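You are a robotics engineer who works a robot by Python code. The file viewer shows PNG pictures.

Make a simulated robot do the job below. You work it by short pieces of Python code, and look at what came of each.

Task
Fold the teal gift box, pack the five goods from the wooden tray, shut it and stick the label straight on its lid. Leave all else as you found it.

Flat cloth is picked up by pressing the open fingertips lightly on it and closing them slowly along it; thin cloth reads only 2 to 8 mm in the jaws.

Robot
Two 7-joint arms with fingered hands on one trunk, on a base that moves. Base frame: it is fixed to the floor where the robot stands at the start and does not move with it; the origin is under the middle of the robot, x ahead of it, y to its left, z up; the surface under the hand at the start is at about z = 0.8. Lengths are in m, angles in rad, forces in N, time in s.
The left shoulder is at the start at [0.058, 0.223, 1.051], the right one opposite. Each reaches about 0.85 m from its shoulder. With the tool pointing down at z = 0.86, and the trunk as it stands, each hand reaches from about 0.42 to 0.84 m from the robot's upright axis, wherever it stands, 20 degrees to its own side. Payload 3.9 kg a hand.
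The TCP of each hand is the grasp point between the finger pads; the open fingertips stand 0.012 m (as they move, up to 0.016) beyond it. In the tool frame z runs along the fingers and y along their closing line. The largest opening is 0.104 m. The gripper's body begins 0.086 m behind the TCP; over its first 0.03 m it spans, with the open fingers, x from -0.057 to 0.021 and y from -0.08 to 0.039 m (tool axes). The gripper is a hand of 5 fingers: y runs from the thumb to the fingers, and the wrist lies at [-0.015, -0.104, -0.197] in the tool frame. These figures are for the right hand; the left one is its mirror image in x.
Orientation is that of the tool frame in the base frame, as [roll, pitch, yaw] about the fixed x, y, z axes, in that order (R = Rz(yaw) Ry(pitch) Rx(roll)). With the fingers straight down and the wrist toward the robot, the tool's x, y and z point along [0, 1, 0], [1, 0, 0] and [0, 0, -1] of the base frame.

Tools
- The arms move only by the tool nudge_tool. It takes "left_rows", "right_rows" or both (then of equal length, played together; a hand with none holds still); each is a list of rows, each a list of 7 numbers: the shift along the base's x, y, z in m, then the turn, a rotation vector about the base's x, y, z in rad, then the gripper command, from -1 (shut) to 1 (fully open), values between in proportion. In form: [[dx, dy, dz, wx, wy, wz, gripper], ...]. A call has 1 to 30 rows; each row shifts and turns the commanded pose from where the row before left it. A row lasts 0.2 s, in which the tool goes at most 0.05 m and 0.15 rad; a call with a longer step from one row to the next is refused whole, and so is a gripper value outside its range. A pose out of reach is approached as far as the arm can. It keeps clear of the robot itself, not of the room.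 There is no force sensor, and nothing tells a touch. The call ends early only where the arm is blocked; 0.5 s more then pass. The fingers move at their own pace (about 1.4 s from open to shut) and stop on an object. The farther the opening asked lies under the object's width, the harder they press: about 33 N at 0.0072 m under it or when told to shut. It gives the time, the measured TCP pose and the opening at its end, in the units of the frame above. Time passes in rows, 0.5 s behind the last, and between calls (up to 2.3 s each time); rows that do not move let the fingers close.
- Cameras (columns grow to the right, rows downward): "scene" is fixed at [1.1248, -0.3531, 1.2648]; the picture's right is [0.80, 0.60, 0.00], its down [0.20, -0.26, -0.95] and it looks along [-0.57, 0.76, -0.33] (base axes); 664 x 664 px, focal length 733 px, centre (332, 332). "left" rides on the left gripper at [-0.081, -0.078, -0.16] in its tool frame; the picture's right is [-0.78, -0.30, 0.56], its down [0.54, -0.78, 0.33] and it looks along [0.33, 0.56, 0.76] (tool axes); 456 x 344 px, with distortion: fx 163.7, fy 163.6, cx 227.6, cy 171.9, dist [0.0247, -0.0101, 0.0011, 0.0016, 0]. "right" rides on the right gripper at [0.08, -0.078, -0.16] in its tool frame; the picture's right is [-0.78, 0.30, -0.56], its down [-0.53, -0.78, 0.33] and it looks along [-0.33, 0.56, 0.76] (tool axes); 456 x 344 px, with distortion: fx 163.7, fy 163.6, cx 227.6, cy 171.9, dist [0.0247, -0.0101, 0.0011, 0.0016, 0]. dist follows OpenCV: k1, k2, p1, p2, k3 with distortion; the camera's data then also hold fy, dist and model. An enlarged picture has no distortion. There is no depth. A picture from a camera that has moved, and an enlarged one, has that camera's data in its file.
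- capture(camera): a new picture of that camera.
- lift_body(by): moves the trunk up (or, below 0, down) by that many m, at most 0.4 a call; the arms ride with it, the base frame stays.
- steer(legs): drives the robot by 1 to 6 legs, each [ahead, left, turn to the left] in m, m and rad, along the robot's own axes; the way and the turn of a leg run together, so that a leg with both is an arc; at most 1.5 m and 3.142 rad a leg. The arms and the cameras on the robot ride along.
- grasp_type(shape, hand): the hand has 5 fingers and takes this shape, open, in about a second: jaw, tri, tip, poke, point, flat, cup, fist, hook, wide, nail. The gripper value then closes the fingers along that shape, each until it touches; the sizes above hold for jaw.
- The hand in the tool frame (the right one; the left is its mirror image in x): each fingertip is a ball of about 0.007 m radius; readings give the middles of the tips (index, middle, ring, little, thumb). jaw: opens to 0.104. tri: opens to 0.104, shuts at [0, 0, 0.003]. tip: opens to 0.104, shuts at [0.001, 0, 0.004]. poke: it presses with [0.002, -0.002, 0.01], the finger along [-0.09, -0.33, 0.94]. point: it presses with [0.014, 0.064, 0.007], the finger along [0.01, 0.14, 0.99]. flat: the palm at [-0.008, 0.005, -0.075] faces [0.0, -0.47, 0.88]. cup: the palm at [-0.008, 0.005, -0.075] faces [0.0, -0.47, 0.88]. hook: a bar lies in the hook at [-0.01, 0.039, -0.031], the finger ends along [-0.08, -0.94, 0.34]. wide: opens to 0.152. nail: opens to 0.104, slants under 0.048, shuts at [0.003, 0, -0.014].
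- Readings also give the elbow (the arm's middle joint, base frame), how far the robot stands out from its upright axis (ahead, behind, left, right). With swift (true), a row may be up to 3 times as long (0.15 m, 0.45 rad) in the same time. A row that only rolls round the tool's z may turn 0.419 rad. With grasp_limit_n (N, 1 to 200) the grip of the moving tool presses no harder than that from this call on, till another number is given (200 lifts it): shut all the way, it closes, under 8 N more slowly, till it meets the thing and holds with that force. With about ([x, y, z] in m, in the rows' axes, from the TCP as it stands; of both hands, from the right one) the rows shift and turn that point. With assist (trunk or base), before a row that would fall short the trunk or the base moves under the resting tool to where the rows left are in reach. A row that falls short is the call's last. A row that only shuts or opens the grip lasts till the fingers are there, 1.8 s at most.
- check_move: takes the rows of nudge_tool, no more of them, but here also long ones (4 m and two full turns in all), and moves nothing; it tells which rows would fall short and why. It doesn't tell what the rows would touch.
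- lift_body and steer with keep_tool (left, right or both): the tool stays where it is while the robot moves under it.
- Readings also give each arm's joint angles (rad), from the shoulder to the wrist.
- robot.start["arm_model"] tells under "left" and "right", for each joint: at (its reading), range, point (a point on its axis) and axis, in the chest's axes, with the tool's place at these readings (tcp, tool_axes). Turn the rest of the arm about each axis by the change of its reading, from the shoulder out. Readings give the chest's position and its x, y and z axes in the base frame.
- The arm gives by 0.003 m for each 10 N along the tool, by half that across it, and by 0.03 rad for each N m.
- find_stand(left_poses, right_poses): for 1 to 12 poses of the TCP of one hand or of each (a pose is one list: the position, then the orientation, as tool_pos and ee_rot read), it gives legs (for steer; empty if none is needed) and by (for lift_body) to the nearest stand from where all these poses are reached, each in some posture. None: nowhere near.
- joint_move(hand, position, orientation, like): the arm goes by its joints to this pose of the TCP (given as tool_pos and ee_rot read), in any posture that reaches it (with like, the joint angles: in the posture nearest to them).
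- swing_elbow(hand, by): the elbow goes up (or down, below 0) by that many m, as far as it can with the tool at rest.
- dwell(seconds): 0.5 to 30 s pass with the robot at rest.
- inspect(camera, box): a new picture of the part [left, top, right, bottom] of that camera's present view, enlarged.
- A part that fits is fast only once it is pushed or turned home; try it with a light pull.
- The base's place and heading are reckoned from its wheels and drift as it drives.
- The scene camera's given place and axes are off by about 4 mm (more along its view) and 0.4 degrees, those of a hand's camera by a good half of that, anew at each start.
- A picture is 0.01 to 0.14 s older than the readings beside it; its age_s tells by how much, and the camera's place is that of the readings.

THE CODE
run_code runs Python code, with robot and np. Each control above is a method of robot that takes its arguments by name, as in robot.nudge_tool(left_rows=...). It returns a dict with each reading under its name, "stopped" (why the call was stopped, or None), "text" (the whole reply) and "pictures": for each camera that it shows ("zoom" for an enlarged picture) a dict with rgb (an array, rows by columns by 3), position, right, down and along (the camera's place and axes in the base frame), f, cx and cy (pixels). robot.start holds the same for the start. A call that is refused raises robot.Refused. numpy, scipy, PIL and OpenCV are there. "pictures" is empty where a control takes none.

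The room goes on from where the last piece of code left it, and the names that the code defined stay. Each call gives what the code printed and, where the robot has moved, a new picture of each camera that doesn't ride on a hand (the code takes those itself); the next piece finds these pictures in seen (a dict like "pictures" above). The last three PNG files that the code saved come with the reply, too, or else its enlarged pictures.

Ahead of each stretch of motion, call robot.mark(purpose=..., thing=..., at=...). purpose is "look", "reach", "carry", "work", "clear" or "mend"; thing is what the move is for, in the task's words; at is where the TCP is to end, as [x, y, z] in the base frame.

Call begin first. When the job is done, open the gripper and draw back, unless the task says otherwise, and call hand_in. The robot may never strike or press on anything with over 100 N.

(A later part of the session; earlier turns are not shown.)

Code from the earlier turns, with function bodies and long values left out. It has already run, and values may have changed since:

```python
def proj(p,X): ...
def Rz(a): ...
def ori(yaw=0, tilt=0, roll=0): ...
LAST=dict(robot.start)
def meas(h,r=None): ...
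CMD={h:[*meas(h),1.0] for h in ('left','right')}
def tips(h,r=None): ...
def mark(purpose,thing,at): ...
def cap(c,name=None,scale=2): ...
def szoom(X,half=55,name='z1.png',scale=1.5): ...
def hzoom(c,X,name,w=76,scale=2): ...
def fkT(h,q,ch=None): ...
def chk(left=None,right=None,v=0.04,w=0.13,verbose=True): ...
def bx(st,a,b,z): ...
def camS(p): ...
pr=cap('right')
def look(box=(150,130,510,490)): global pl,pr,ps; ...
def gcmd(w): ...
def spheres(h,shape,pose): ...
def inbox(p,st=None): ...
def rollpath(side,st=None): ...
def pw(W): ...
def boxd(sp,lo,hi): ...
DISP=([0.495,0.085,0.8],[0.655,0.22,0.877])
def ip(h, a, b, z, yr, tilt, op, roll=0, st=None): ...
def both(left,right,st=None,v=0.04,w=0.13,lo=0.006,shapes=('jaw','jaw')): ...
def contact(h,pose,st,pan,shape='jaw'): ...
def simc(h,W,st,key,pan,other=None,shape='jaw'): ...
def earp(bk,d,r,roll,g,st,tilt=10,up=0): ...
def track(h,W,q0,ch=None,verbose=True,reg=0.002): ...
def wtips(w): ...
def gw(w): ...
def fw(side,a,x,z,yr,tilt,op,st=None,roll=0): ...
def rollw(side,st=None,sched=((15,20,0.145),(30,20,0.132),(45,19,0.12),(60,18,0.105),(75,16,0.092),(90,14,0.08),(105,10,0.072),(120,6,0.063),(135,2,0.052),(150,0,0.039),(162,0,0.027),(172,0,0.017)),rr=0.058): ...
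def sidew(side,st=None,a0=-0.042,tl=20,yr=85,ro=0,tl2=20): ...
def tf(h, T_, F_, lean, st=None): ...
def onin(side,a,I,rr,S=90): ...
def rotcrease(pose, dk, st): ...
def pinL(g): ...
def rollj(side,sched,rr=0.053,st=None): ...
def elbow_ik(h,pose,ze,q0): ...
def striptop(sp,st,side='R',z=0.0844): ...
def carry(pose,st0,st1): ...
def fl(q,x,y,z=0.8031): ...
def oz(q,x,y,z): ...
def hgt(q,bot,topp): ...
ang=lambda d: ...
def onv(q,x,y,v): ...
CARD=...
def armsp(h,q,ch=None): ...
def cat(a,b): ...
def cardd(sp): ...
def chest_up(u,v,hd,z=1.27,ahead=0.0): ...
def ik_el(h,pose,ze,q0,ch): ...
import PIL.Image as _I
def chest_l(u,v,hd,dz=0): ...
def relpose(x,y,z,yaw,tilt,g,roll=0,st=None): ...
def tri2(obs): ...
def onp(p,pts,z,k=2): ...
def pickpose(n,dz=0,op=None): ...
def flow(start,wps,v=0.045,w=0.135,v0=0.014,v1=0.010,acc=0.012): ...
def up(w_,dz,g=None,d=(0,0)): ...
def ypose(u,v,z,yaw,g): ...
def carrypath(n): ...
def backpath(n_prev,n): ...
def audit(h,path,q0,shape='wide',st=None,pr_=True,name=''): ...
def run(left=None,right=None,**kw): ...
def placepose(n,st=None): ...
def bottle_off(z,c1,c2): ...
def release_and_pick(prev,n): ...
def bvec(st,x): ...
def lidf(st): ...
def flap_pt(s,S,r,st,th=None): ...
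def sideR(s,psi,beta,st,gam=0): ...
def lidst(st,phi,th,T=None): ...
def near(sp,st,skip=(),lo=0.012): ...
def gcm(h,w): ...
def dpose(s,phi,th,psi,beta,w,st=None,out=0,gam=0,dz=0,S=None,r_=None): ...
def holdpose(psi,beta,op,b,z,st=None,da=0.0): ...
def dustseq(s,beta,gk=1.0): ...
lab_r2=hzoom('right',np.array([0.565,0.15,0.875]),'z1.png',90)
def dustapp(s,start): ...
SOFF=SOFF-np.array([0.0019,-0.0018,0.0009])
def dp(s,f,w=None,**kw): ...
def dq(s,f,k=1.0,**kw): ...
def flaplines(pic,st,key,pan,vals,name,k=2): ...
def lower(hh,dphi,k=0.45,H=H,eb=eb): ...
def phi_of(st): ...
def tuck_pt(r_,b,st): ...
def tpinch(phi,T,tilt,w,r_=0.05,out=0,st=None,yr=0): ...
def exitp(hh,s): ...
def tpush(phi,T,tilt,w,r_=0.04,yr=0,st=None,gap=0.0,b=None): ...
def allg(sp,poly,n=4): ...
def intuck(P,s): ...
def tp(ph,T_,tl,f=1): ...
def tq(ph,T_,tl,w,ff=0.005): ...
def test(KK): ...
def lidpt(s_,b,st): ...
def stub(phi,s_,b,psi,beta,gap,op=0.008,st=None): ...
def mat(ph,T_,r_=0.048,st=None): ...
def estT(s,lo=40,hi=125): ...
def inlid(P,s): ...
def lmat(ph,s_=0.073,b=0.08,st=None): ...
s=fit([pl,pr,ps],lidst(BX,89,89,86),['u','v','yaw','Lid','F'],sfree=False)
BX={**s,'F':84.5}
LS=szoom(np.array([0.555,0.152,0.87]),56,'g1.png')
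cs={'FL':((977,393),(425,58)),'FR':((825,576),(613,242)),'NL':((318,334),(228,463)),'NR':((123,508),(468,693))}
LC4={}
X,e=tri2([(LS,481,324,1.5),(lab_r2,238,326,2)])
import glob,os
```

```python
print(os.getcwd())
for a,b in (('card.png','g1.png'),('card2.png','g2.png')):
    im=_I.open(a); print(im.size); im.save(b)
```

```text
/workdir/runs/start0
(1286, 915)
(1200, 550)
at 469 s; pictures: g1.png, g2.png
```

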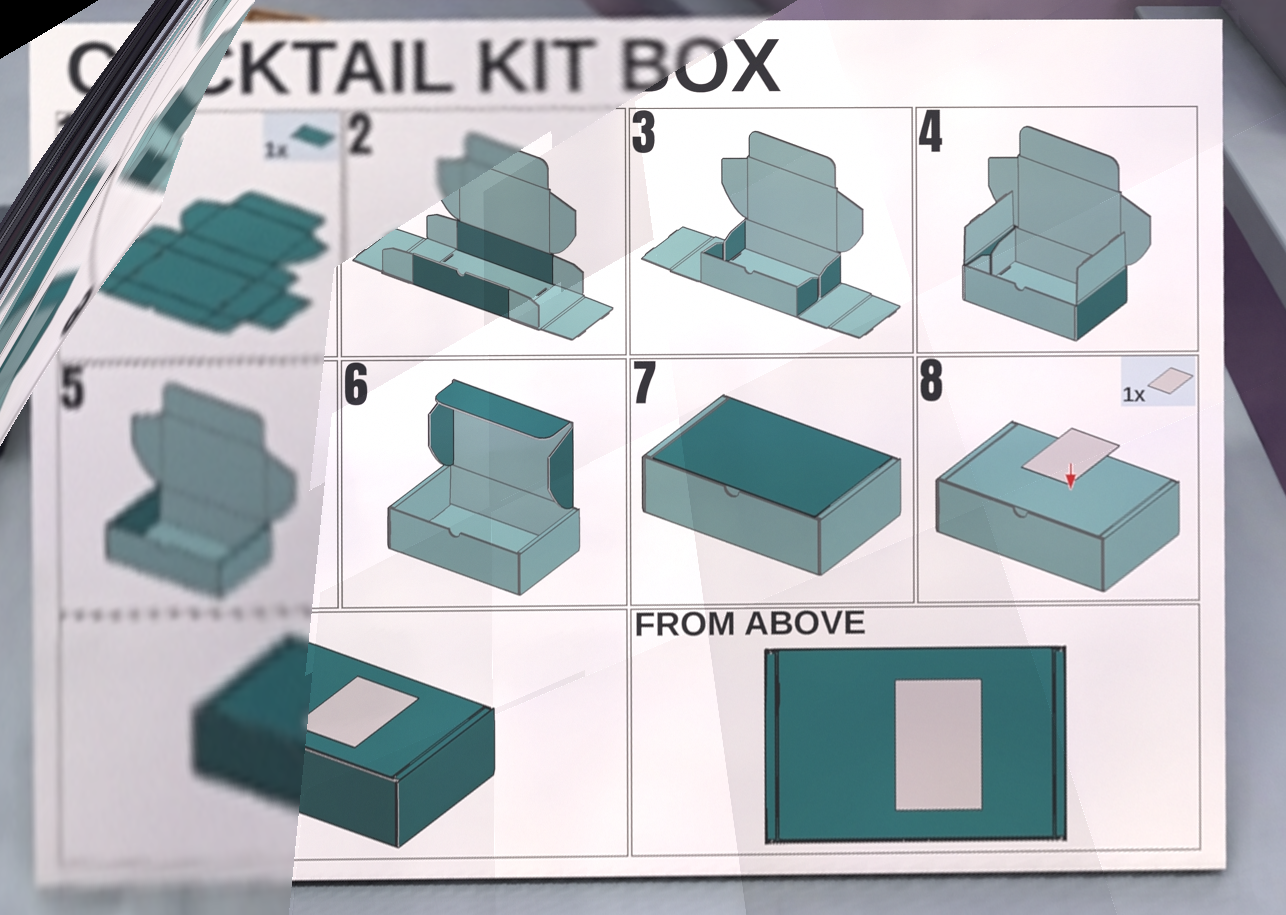

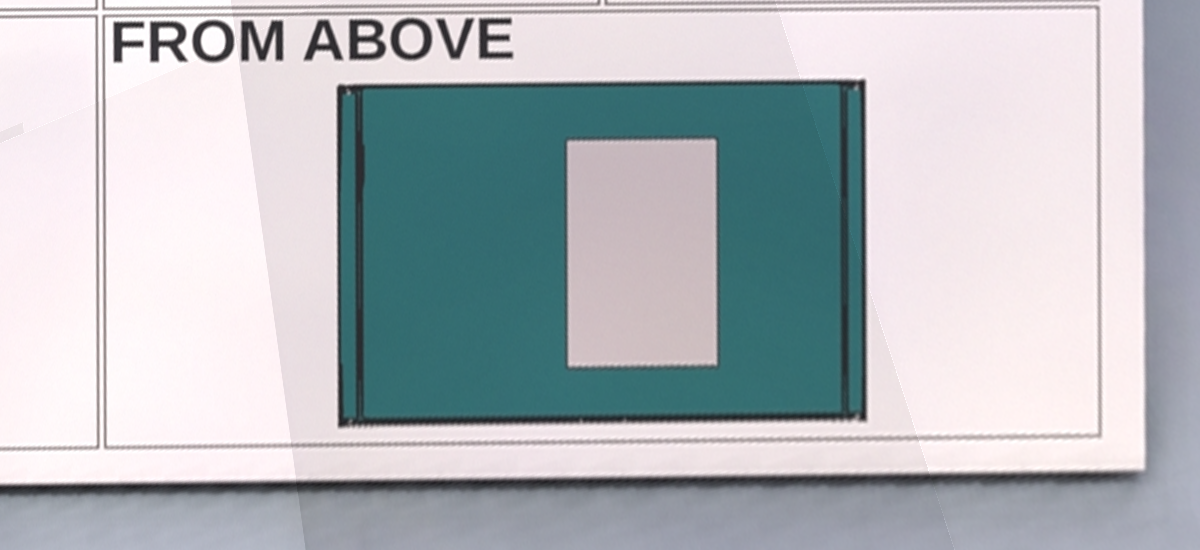

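```python
LYAW=1.35; LN=(LC4['NL']+LC4['NR'])/2; LN[2]=0.8742; lx=Rz(np.radians(LYAW))@np.array([1,0,0.]); ly=Rz(np.radians(LYAW))@np.array([0,1,0.])
def lgrasp(tilt,w,out=0,dz=0,depth=0.014):
    R_=ori(LYAW,tilt); return (LN+depth*lx+0.002*ly+[0,0,dz]-0.0035*R_[:,2]-out*lx,R_,-1 if w is None else gcmd(w))
BX=lidst({**BX,'Bk':89},91,89,85)
qR=np.array(LAST['right_joint angles']); qL=np.array(LAST['left_joint angles'])
LT_=66
pre=lgrasp(LT_,0.04,out=0.04,dz=0.006)
RH=flow(CMD['right'],[(np.array([0.462,0.48,0.895]),ori(3,60),gcmd(0.055)),(np.array([0.458,0.25,0.895]),ori(2,63),gcmd(0.045)),pre],v=0.045,v1=0.008,acc=0.01)
Q=track('right',RH+[lgrasp(LT_,0.04)],qR,verbose=False)
for w_,q_ in zip(RH+[lgrasp(LT_,0.04)],Q):
    sp=cat(spheres('right','jaw',w_),armsp('right',q_)); print(w_[0].round(3),q_.round(2),fkT('right',q_)[2][3].round(2),near(sp,BX,lo=0.03),cardd(sp),boxd(sp,*DISP))
chk(None,RH+[lgrasp(LT_,0.04)],0.049,0.148)
```

```text
[0.474 0.586 0.886] [ 0.96  0.23 -1.56  2.15 -0.9  -1.66  1.31] [0.3  0.26 0.83] {'table': (29, 'elbow')} (175, 'elbow') (134, 'elbow')
[0.47  0.559 0.89 ] [ 0.96  0.31 -1.56  2.23 -0.9  -1.66  1.31] [0.29 0.23 0.83] {} (156, 'elbow') (136, 'elbow')
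[0.465 0.522 0.893] [ 0.96  0.43 -1.55  2.32 -0.89 -1.66  1.32] [0.28 0.2  0.84] {} (135, 'elbow') (146, 'elbow')
[0.462 0.478 0.895] [ 0.95  0.58 -1.54  2.41 -0.88 -1.63  1.36] [0.27 0.15 0.86] {} (121, 'elbow') (163, 'elbow')
[0.461 0.435 0.895] [ 0.95  0.76 -1.54  2.48 -0.89 -1.56  1.45] [0.24 0.11 0.88] {} (129, 'elbow') (176, 't3')
[0.46  0.391 0.895] [ 0.96  0.93 -1.57  2.48 -0.94 -1.48  1.6 ] [0.21 0.07 0.91] {} (161, 'elbow') (136, 't3')
[0.459 0.347 0.895] [ 0.96  1.12 -1.59  2.48 -0.99 -1.38  1.77] [0.17 0.03 0.94] {} (210, 'elbow') (99, 't3')
[0.458 0.303 0.895] [ 0.97  1.31 -1.59  2.48 -1.02 -1.27  1.92] [0.13 0.01 0.98] {} (207, 't3') (68, 't3')
[0.458 0.26  0.895] [ 0.97  1.46 -1.58  2.46 -1.06 -1.18  2.08] [ 0.1  -0.    1.02] {} (163, 't3') (45, 't2')
[0.461 0.219 0.893] [ 0.97  1.56 -1.58  2.38 -1.15 -1.12  2.26] [ 0.07 -0.    1.04] {} (123, 't3') (36, 'tt')
[0.468 0.189 0.888] [ 0.97  1.6  -1.59  2.3  -1.22 -1.09  2.39] [ 0.06 -0.    1.05] {} (92, 't3') (28, 'tt')
[0.474 0.168 0.884] [ 0.97  1.61 -1.59  2.23 -1.27 -1.07  2.47] [ 0.06 -0.    1.05] {} (71, 'f3') (22, 'tt')
[0.477 0.156 0.882] [ 0.97  1.62 -1.59  2.19 -1.29 -1.07  2.52] [ 0.06 -0.    1.05] {} (59, 'f3') (18, 'tt')
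[0.517 0.157 0.876] [ 1.01  1.51 -1.55  2.09 -1.24 -1.01  2.5 ] [ 0.09 -0.    1.03] {} (54, 'palm') (-8, 'tt')
14 rows; right hand would fall short: row 7 (row 7: joint 4 at its end (1 is at the shoulder); short by 0.044 m and 0.0 rad; another posture of the arm reaches the last pose; with assist the robot looks for a place from which the rows are in reach)
right fingertips at the last pose, as now bent (base frame): [[0.448, 0.339, 0.907], [0.455, 0.324, 0.907], [0.458, 0.307, 0.91], [0.454, 0.289, 0.916], [0.42, 0.322, 0.837]]
at 469 s; pictures: scene
```

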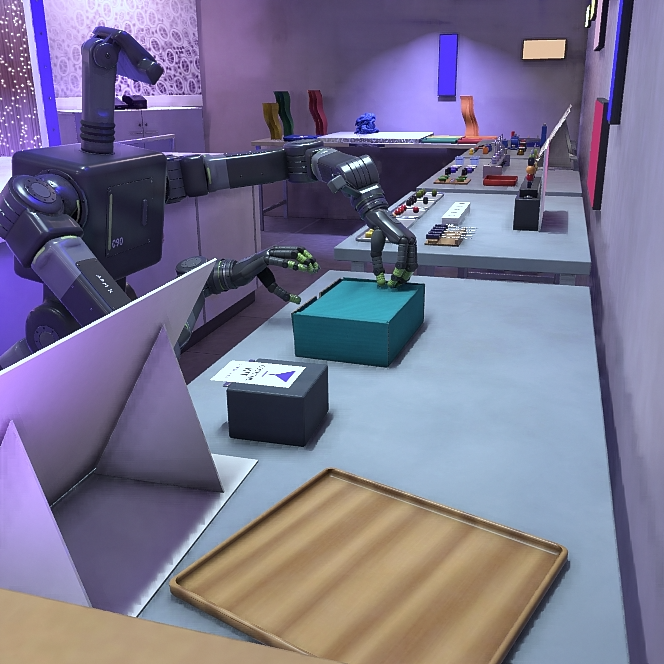

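```python
pre=lgrasp(LT_,0.04,out=0.036,dz=0.004)
RH=flow(CMD['right'],[(np.array([0.484,0.49,0.885]),ori(3,66),gcmd(0.055)),(np.array([0.502,0.345,0.883]),ori(2,69),gcmd(0.048)),(np.array([0.484,0.24,0.880]),ori(1.5,68),gcmd(0.042)),pre],v=0.045,v1=0.008,acc=0.01)
Q=track('right',RH+[lgrasp(LT_,0.04)],qR,verbose=False)
for w_,q_ in zip(RH+[lgrasp(LT_,0.04)],Q):
    sp=cat(spheres('right','jaw',w_),armsp('right',q_)); print(w_[0].round(3),q_[[1,3,5,6]].round(2),fkT('right',q_)[2][3].round(2),near(sp,BX,lo=0.04),cardd(sp),boxd(sp,*DISP))
cl=CMD['left']
LWAIT=(bx(BX,0.055,0.045,0.965),sideR(1,-5,82,BX),gw(0.03))
LH=flow(cl,[up(cl,0.018),LWAIT],v=0.02,v0=0.004,v1=0.006,acc=0.004)
audit('left',LH,qL,'wide',name='L')
chk(LH,RH+[lgrasp(LT_,0.04)],0.049,0.148)
```

```text
[0.477 0.586 0.885] [ 0.24  2.13 -1.65  1.33] [0.3  0.26 0.83] {'front': (35, 't1'), 'table': (30, 'elbow')} (174, 'elbow') (134, 'elbow')
[0.479 0.558 0.885] [ 0.33  2.18 -1.63  1.36] [0.29 0.23 0.84] {'front': (35, 't1'), 'table': (36, 'elbow')} (153, 'elbow') (136, 'elbow')
[0.481 0.521 0.885] [ 0.45  2.24 -1.6   1.41] [0.28 0.19 0.84] {'front': (32, 't1')} (131, 'elbow') (147, 'elbow')
[0.485 0.478 0.885] [ 0.6   2.29 -1.56  1.49] [0.27 0.15 0.86] {'front': (30, 't1'), 'lid': (38, 't1'), 'tuck': (38, 't1')} (119, 'elbow') (164, 'elbow')
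[0.492 0.435 0.885] [ 0.75  2.32 -1.49  1.6 ] [0.25 0.11 0.88] {'front': (26, 't1'), 'lid': (33, 't1'), 'tuck': (34, 't1'), 'dustR': (36, 't1'), 'outR': (27, 't1'), 'inR': (28, 't1')} (127, 'elbow') (171, 't3')
[0.498 0.392 0.884] [ 0.9   2.32 -1.42  1.72] [0.22 0.07 0.91] {'front': (30, 'tt'), 'lid': (40, 't0'), 'outR': (29, 't0'), 'inR': (33, 't0')} (152, 'elbow') (129, 't3')
[0.502 0.348 0.883] [ 1.04  2.31 -1.35  1.85] [0.19 0.05 0.93] {} (187, 'elbow') (88, 't3')
[0.497 0.305 0.882] [ 1.19  2.32 -1.29  1.99] [0.16 0.02 0.96] {} (198, 'fore') (51, 't3')
[0.487 0.262 0.88 ] [ 1.34  2.31 -1.24  2.13] [0.13 0.01 0.99] {} (163, 'palm') (27, 't2')
[0.483 0.222 0.88 ] [ 1.45  2.28 -1.18  2.28] [ 0.1  -0.    1.02] {} (123, 'f3') (12, 'tt')
[0.482 0.191 0.88 ] [ 1.53  2.24 -1.12  2.39] [ 0.08 -0.    1.03] {} (92, 'f3') (14, 'tt')
[0.481 0.169 0.88 ] [ 1.58  2.2  -1.09  2.47] [ 0.07 -0.    1.04] {} (70, 'f3') (14, 'tt')
[0.481 0.157 0.88 ] [ 1.6   2.18 -1.06  2.52] [ 0.06 -0.    1.05] {} (58, 'f3') (14, 'tt')
[0.517 0.157 0.876] [ 1.51  2.09 -1.01  2.5 ] [ 0.09 -0.    1.03] {'table': (40, 'th')} (54, 'palm') (-8, 'tt')
L 8 rows err 0.000 dq 0.05 [ 1.99  0.44 -1.65  1.37  1.37 -1.12  0.96] elb [0.39 0.88 1.13] {'lid': (-1, 't2'), 'earBL': (12, 't3'), 'dustL': (7, 't3'), 'outL': (8, 't3'), 'inL': (5, 't3')}
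14 rows; every row is in reach
at 469 s; pictures: scene
```

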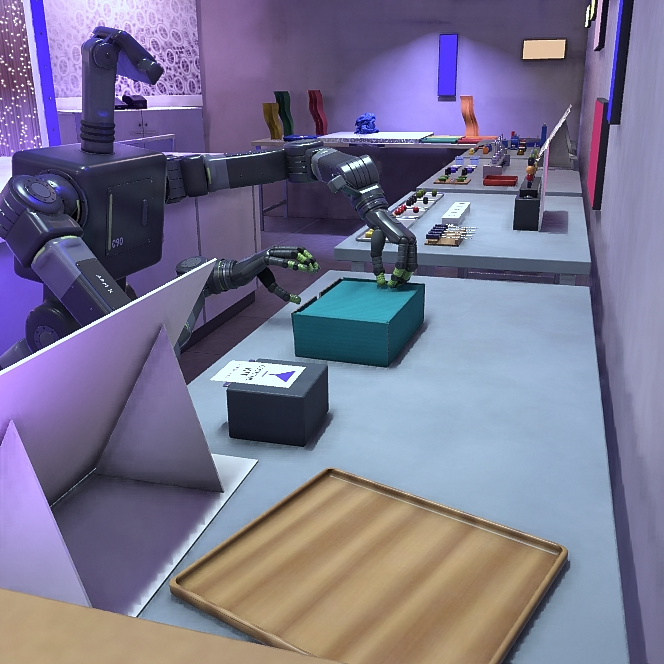

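```python
LT_=72
pre=lgrasp(LT_,0.04,out=0.036,dz=0.003)
RH=flow(CMD['right'],[(np.array([0.484,0.49,0.885]),ori(3,66),gcmd(0.055)),(np.array([0.500,0.345,0.883]),ori(2,70),gcmd(0.048)),(np.array([0.483,0.24,0.880]),ori(1.5,71),gcmd(0.042)),pre],v=0.045,v1=0.008,acc=0.01)
audit('right',RH+[lgrasp(LT_,0.04)],qR,'jaw',name='R'); q_=track('right',RH+[lgrasp(LT_,0.04)],qR,verbose=False)[-1]; print(near(cat(spheres('right','jaw',lgrasp(LT_,0.04)),armsp('right',q_)),BX,lo=0.05))
LH=[up(cl,d)+(1,) for d in (0.003,0.008,0.014,0.019,0.022)]
mark('reach','label',pre[0])
run(LH,RH)
look((200,130,560,490)); pt=szoom(bx(BX,0,-0.02,0.87),75,'z2.png'); zr=hzoom('right',LN+0.03*lx,'z3.png',150)
```

```text
R 14 rows err 0.000 dq 0.15 [ 0.99  1.46 -1.58  2.03 -1.34 -1.13  2.56] elb [ 0.1  -0.    1.02] {'disp': (-8, 'tt')}
{'table': (30, 'flange')}
t 473.4 stopped: None
left pos [0.642  0.6195 0.9079] err mm [-0.5 -1.2 -1. ] rot err [ 0.004  0.005 -0.002] w 0.0072 elbow [0.36 0.94 1.1 ] q [ 1.88  0.65 -1.66  1.56  1.41 -0.95  0.84]
right pos [0.4825 0.1582 0.8749] err mm [ 1.6  1.7 -3.4] rot err [ 0.006  0.001 -0.007] w 0.0409 elbow [ 0.08 -0.    1.03] q [ 0.88  1.54 -1.55  2.13 -1.38 -1.2   2.55]
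at 473 s; pictures: scene, z2.png, z3.png
```

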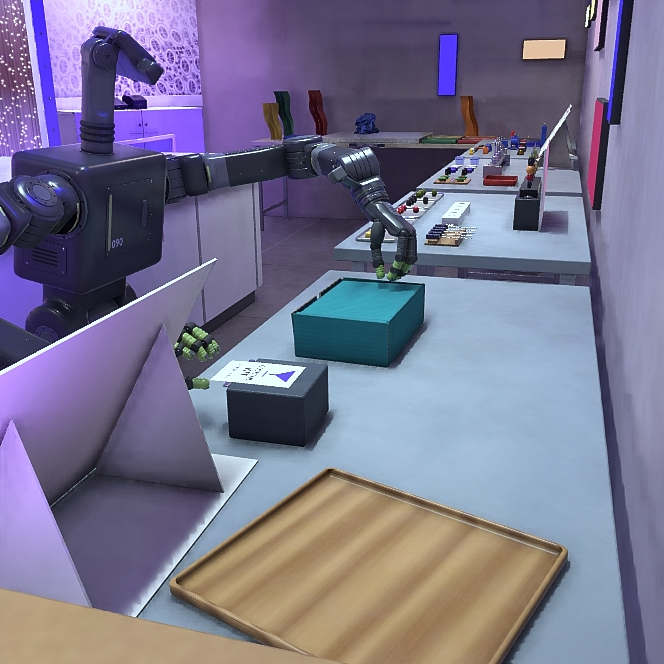

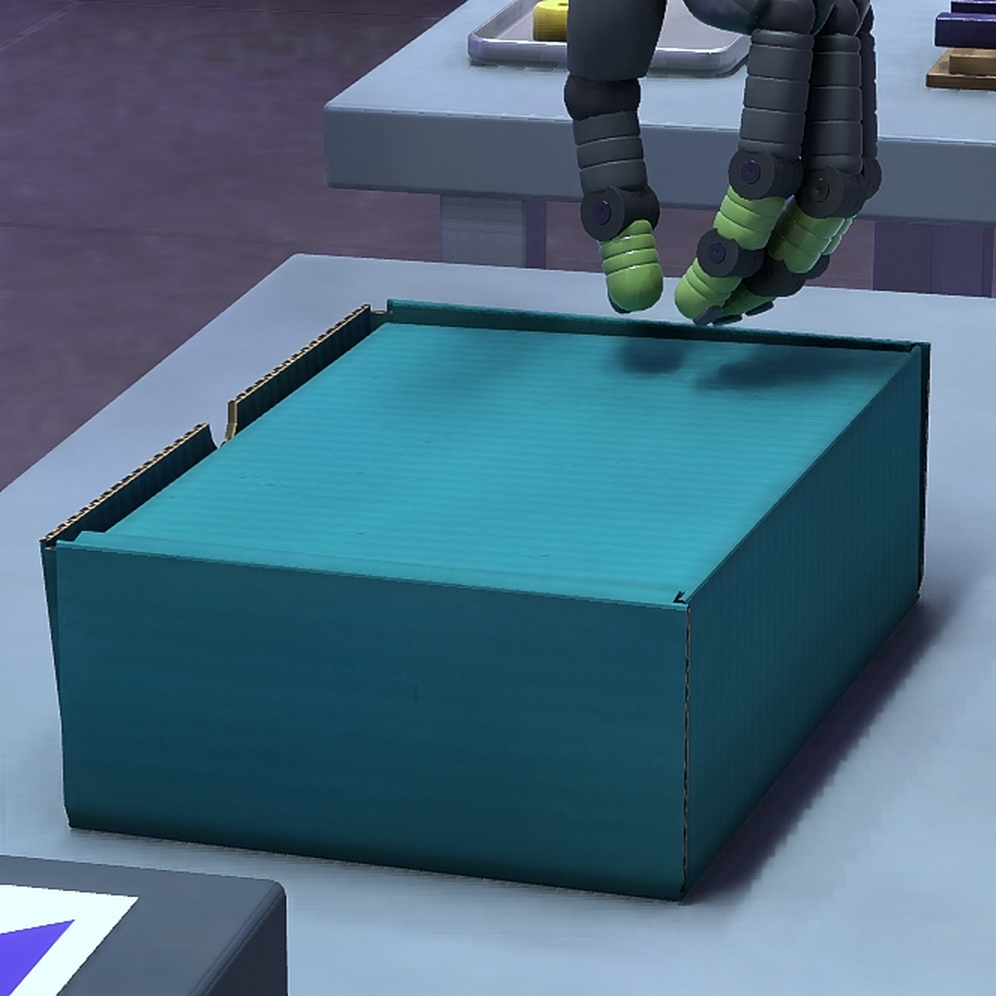

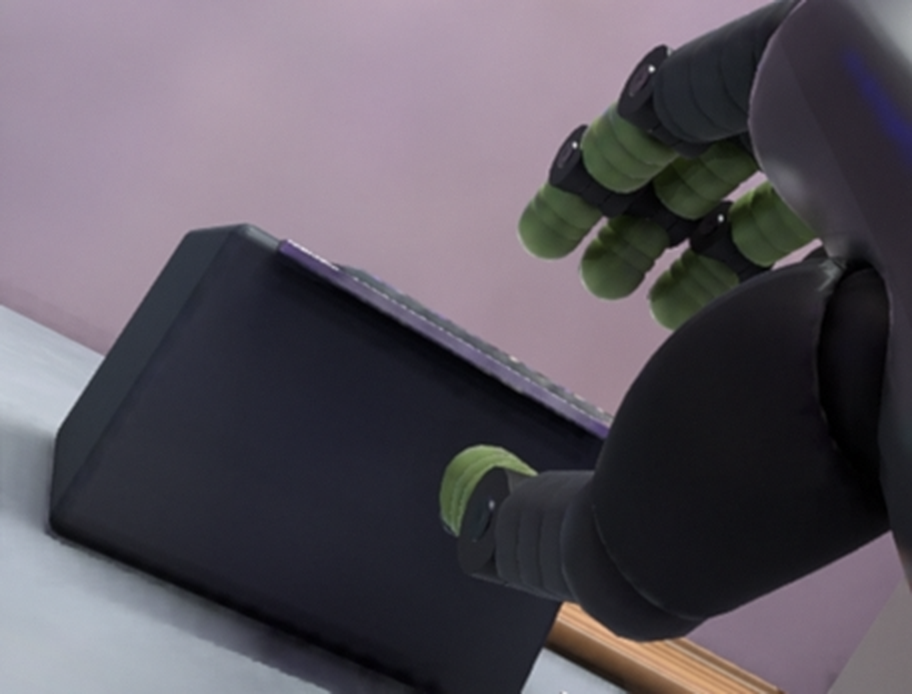

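```python
q=camS(zr)
for k,X in [('NL',LC4['NL']),('lip',np.array([0.5288,0.2063,0.8735])),('t0',tips('right')[0]),('t1',tips('right')[1]),('tt',tips('right')[4])]: print(k,(proj(q,X)[0]*2).round(0))
L2=szoom(np.array([0.51,0.155,0.875]),40,'g1.png'); q=camS(L2)
print([(proj(q,X)[0]*1.5).round(0).tolist() for X in tips('right')]); print(tips('right').round(4))
```

```text
NL [353. 274.]
lip [275. 244.]
t0 [550. 235.]
t1 [616. 281.]
tt [485. 507.]
[[406.0, 236.0], [336.0, 293.0], [253.0, 317.0], [93.0, 306.0], [268.0, 657.0]]
[[0.4941 0.1645 0.8996]
 [0.4939 0.1468 0.8989]
 [0.4915 0.1311 0.9015]
 [0.48   0.1157 0.9072]
 [0.4767 0.1579 0.8476]]
at 473 s; pictures: g1.png
```

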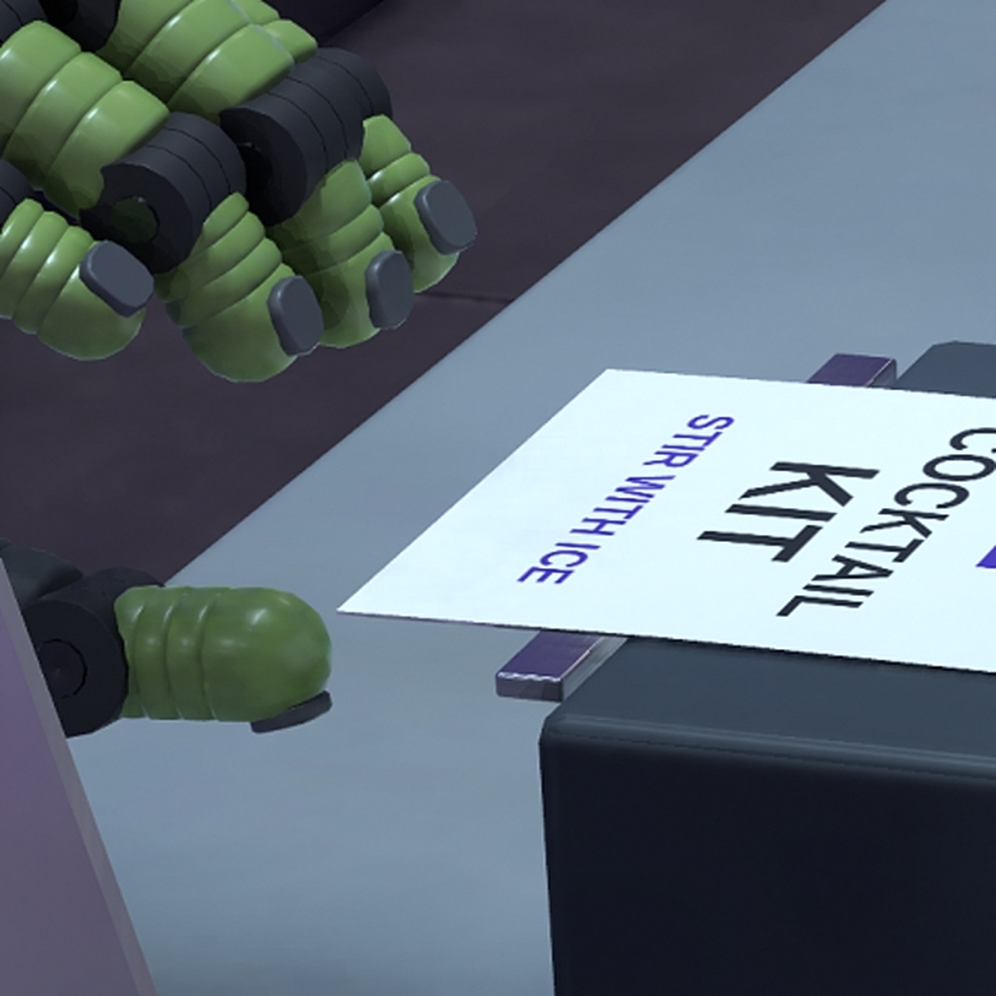

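```python
cr=CMD['right']; T_=tips('right'); pc=(T_[0]+T_[4])/2; tgt=LN+0.0138*lx+[0,0,0.0015]; d=np.array([tgt[0]-pc[0],-0.001,tgt[2]-pc[2]]); print(d.round(4))
G0=(cr[0]+d,cr[1],gcmd(0.022))
RH=flow(cr,[G0],v=0.014,v0=0.006,v1=0.003,acc=0.004)+[(G0[0],G0[1],-1,1)]
mark('reach','label',G0[0])
run(None,RH,grasp_limit_n=12)
print(tips('right').round(4))
L3=szoom(np.array([0.555,0.152,0.88]),56,'g1.png'); zr=hzoom('right',LN+0.03*lx,'g2.png',150)
```

```text
[ 0.0347 -0.001   0.0021]
t 476.0 stopped: None
right pos [0.5168 0.1575 0.8792] err mm [ 1.2  2.  -1.2] rot err [ 0.005  0.    -0.008] w 0.0 elbow [ 0.1  -0.    1.02] q [ 0.92  1.48 -1.5   2.05 -1.33 -1.12  2.54]
[[0.5216 0.1639 0.8808]
 [0.5216 0.1464 0.882 ]
 [0.5187 0.1296 0.8808]
 [0.5075 0.1135 0.8855]
 [0.5176 0.158  0.8695]]
at 476 s; pictures: scene, g1.png, g2.png
```

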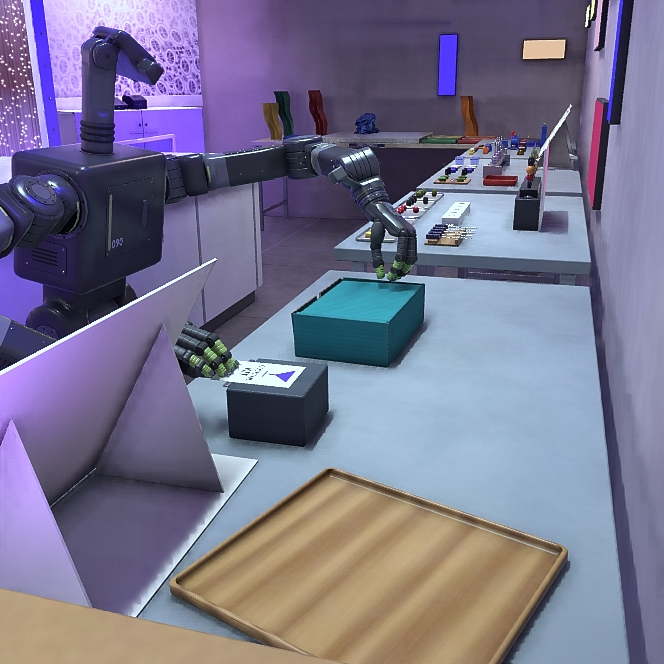

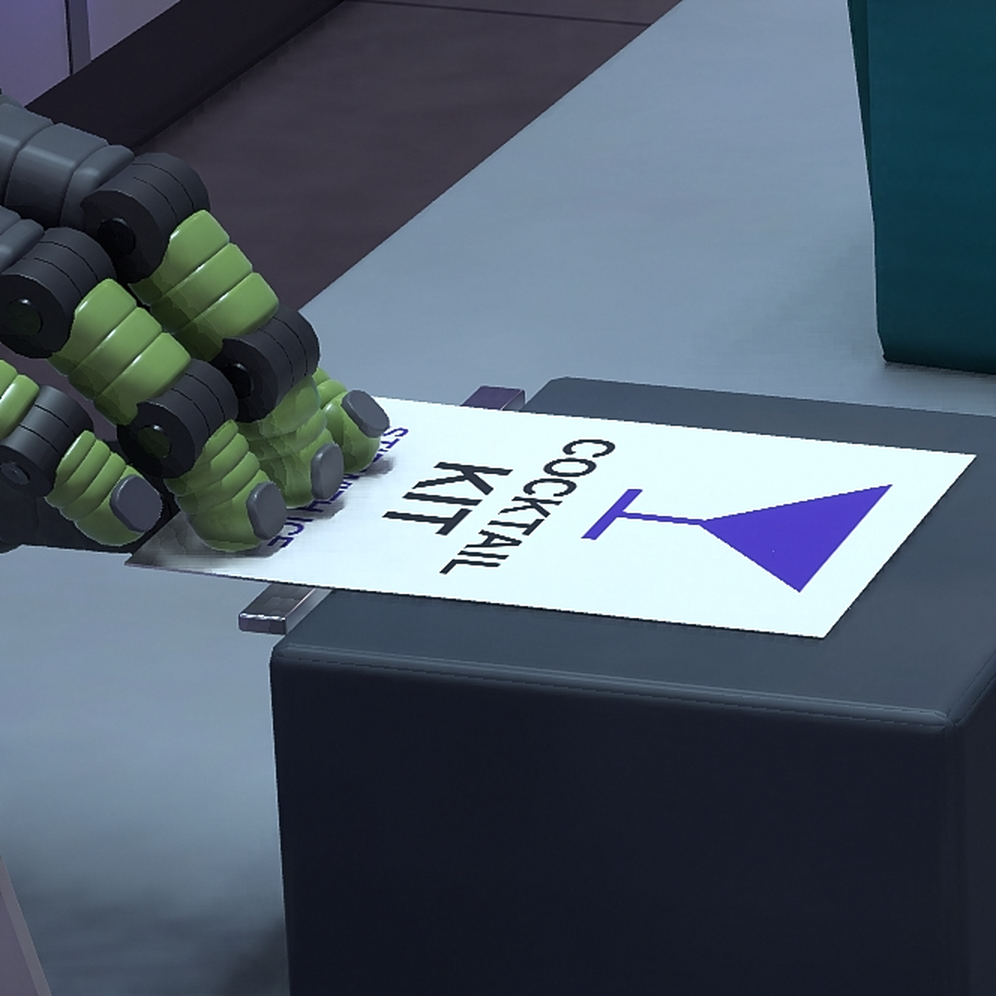

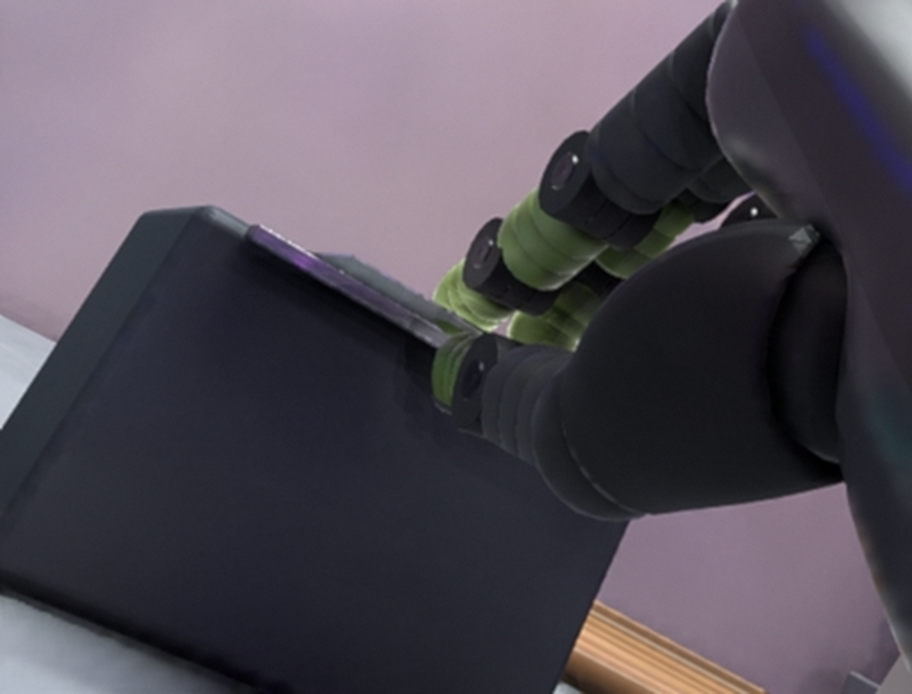

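```python
cr=CMD['right']; P0_=cr[0].copy()
RH=flow(cr,[(P0_+0.009*lx+[0,0,0.032],ori(LYAW,69),-1)],v=0.008,v0=0.004,v1=0.005,acc=0.003)
mark('work','label',RH[-1][0])
run(None,RH)
print(tips('right').round(4))
L3=szoom(np.array([0.565,0.152,0.885]),56,'g1.png'); zr=hzoom('right',LN+0.05*lx+[0,0,0.015],'g2.png',150)
```

```text
t 477.5 stopped: None
right pos [0.5263 0.1572 0.9111] err mm [ 1.6  1.4 -1.3] rot err [ 0.001  0.003 -0.006] w 0.0 elbow [ 0.08 -0.    1.04] q [ 0.98  1.54 -1.43  2.13 -1.2  -0.98  2.48]
[[0.5306 0.1625 0.9116]
 [0.5312 0.1461 0.9136]
 [0.5254 0.1297 0.9103]
 [0.5163 0.1134 0.9168]
 [0.5266 0.1567 0.9041]]
at 478 s; pictures: scene, g1.png, g2.png
```

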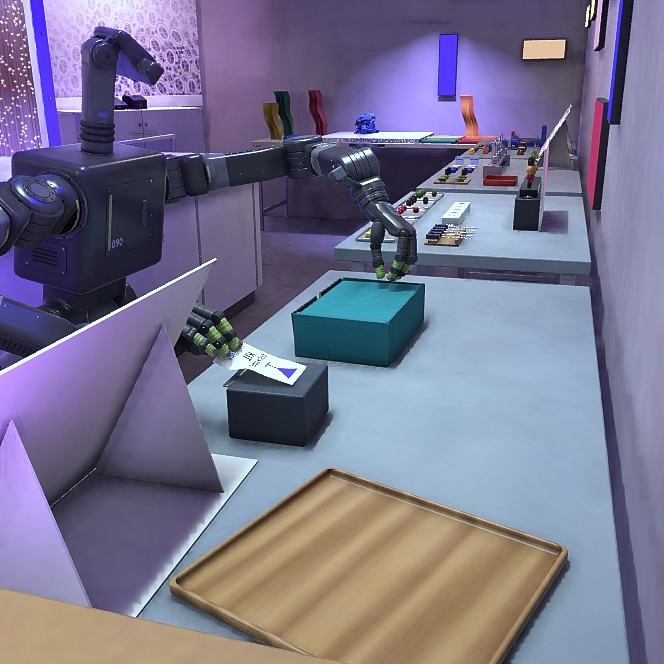

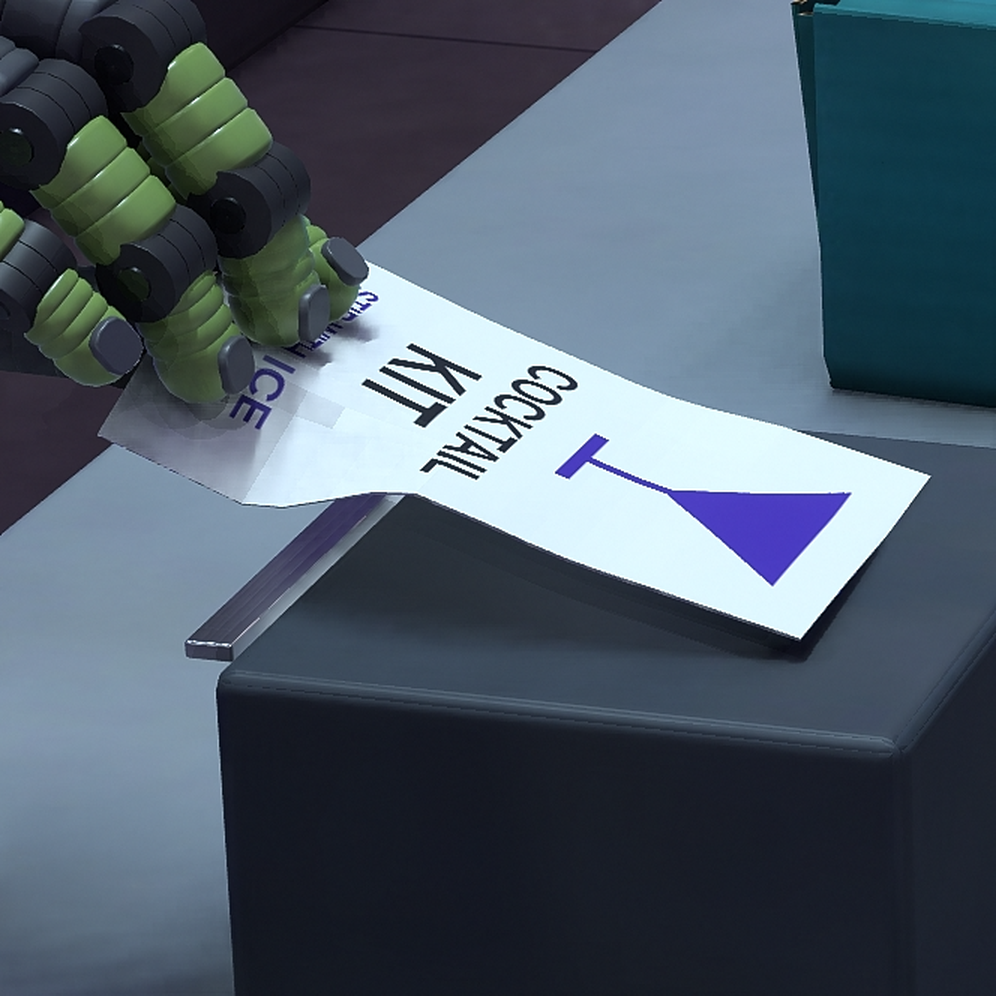

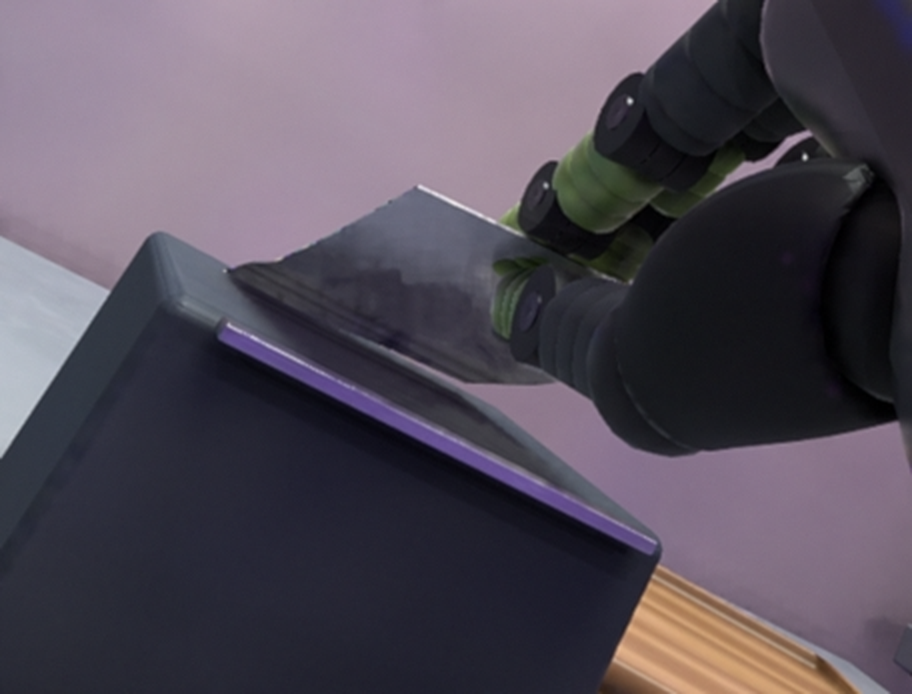

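```python
cr=CMD['right']
RH=flow(cr,[(cr[0]+[0.012,0.002,0.03],ori(LYAW,69),-1),(np.array([0.555,0.20,0.972]),ori(0.5,69),-1),(np.array([0.568,0.27,0.98]),ori(-0.5,69),-1)],v=0.025,v0=0.006,v1=0.008,acc=0.005)
mark('carry','label',RH[-1][0])
run(None,RH)
print(tips('right').round(4))
L3=szoom(CMD['right'][0]+[0.04,0,-0.03],56,'g1.png'); zr=hzoom('right',CMD['right'][0]+[0.04,0,-0.03],'g2.png',150)
```

```text
t 480.6 stopped: None
right pos [0.5691 0.27   0.9787] err mm [ 1.1  0.  -1.3] rot err [ 0.003  0.004 -0.001] w 0.0 elbow [0.17 0.02 0.99] q [ 1.23  1.25 -1.39  2.28 -0.71 -1.08  1.88]
[[0.5741 0.2752 0.979 ]
 [0.5729 0.259  0.9805]
 [0.5674 0.2426 0.9779]
 [0.5579 0.2265 0.9843]
 [0.5694 0.2696 0.9717]]
at 481 s; pictures: scene, g1.png, g2.png
```

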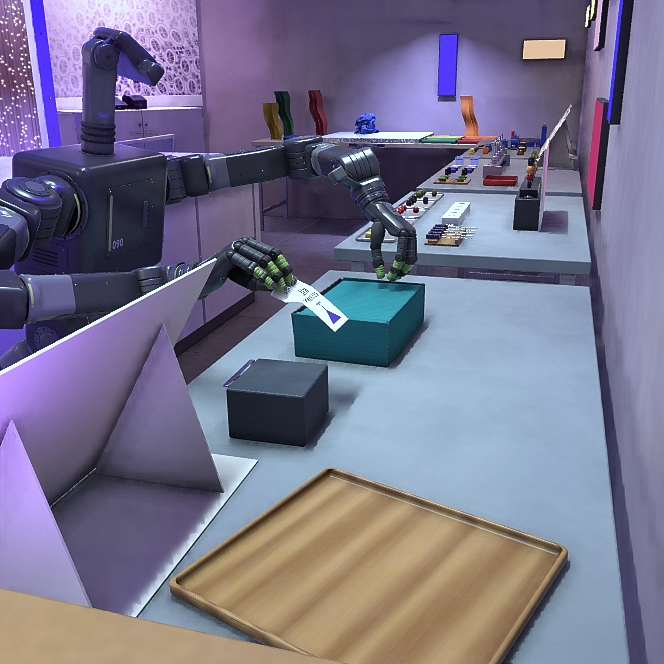

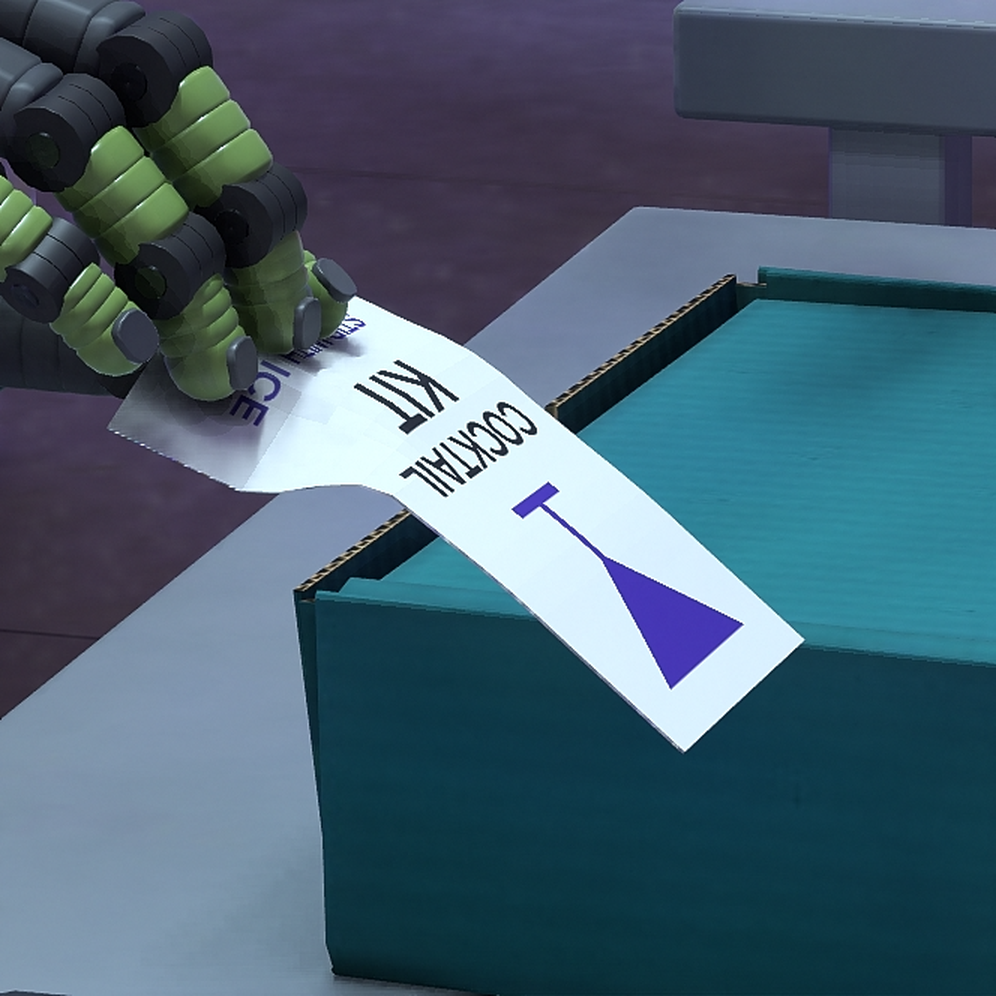

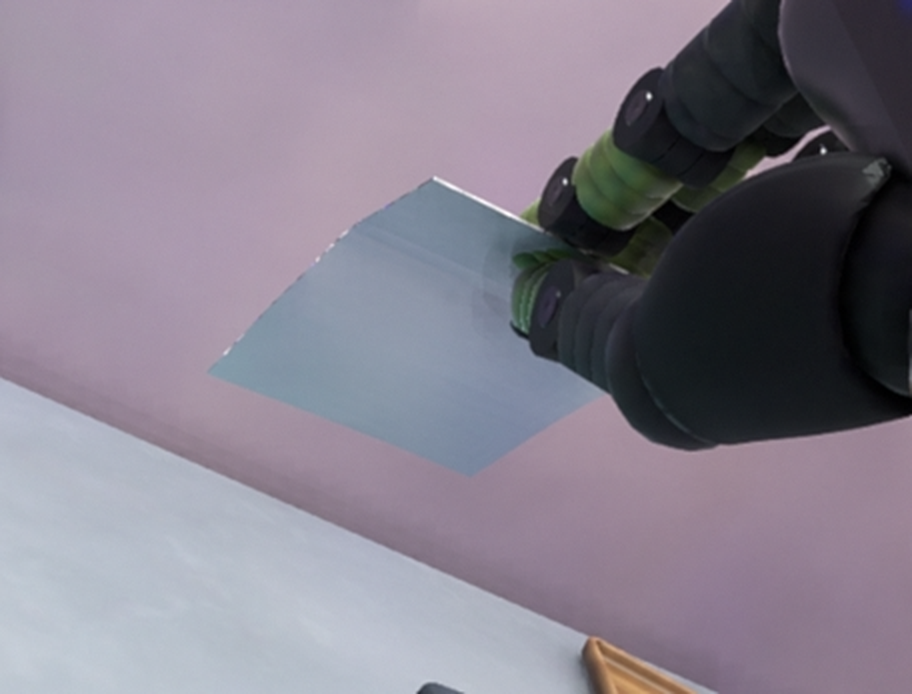

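```python
m=meas('right')
FL,e1=tri2([(L3,805,640,1.5),(zr,208,373,2)]); FR,e2=tri2([(L3,683,752,1.5),(zr,473,476,2)]); KL,e3=tri2([(L3,472,351,1.5),(zr,352,226,2)])
print((FL-m[0]).round(4),(FR-m[0]).round(4),(KL-m[0]).round(4),np.round([e1,e2,e3],4),np.linalg.norm(FL-FR).round(4))
d=FL-FR; print('edge yaw',np.degrees(np.arctan2(-d[0],d[1])).round(2),'roll',np.degrees(np.arcsin(d[2]/np.linalg.norm(d))).round(2))
pl=cap('left'); _I.fromarray(pl['rgb']).resize((912,688),_I.LANCZOS).save('g1.png')
B1_=szoom(bx(BX,0.06,0.0,0.87),45,'g2.png')
```

```text
[ 0.0823  0.0363 -0.0621] [ 0.083  -0.0385 -0.0574] [ 0.0213  0.0387 -0.0159] [0.0002 0.0002 0.0002] 0.0749
edge yaw 0.49 roll -3.53
at 481 s; pictures: g1.png, g2.png
```

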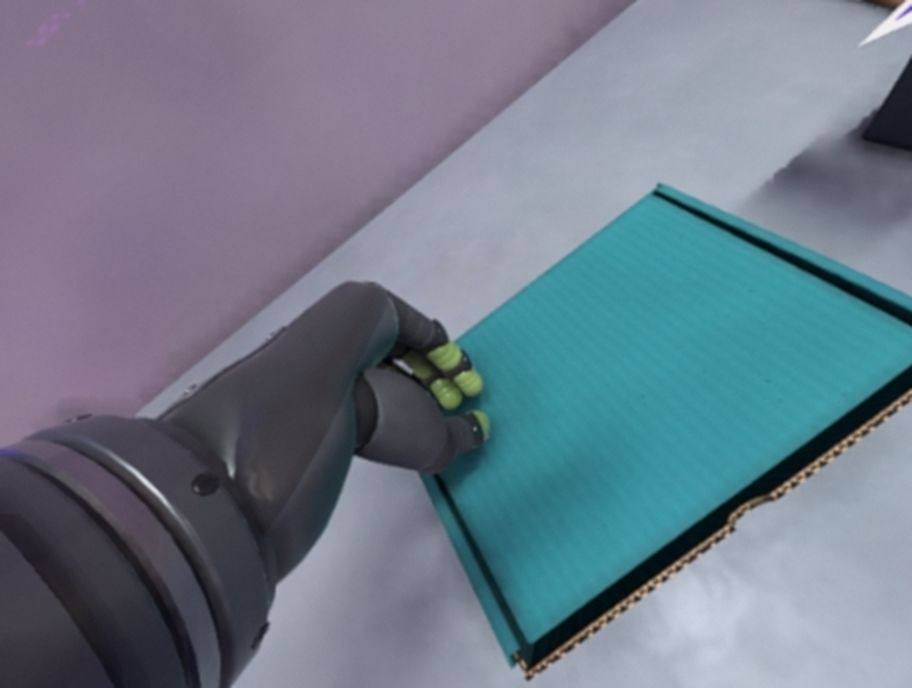

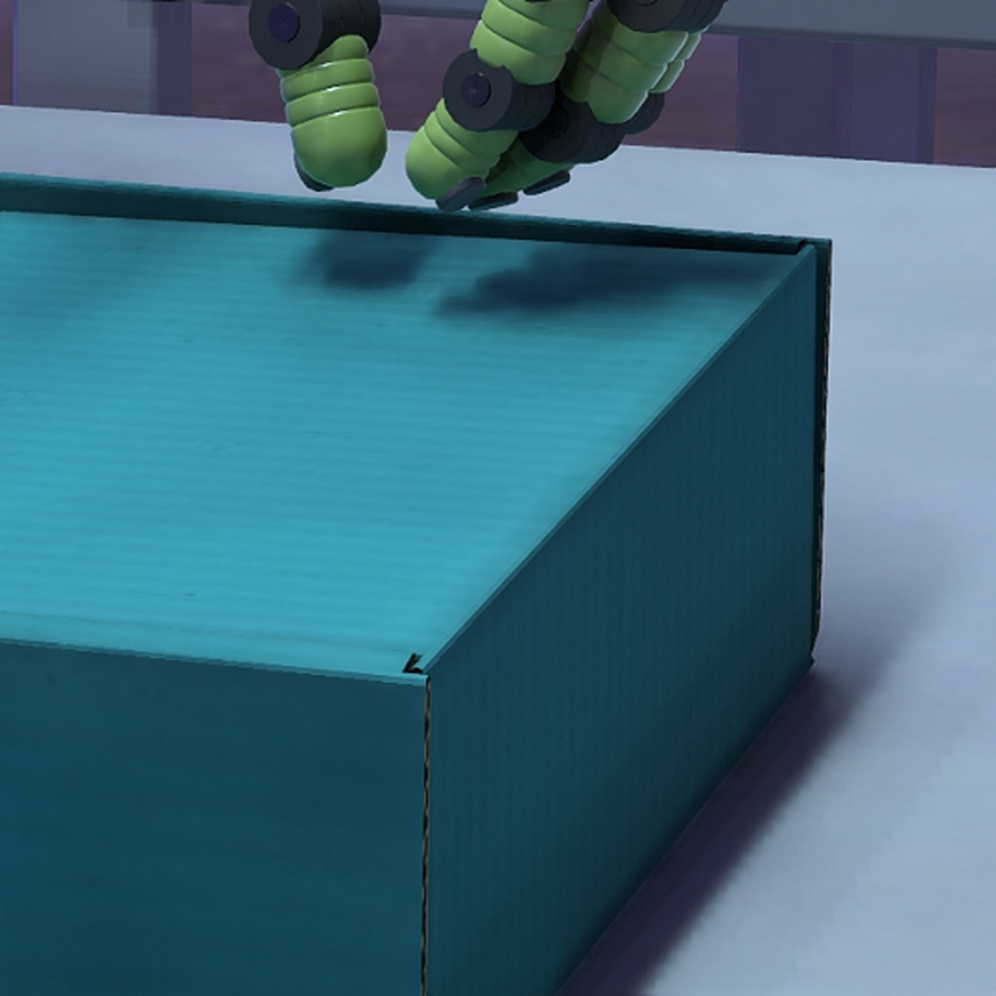

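```python
za=hzoom('left',bx(BX,0.07,-0.115,0.88),'g1.png',76); zb=hzoom('left',bx(BX,-0.08,0.115,0.88),'g2.png',76); zc=hzoom('left',bx(BX,-0.08,-0.07,0.88),'g3.png',90)
```

```text
at 481 s; pictures: g1.png, g2.png, g3.png
```

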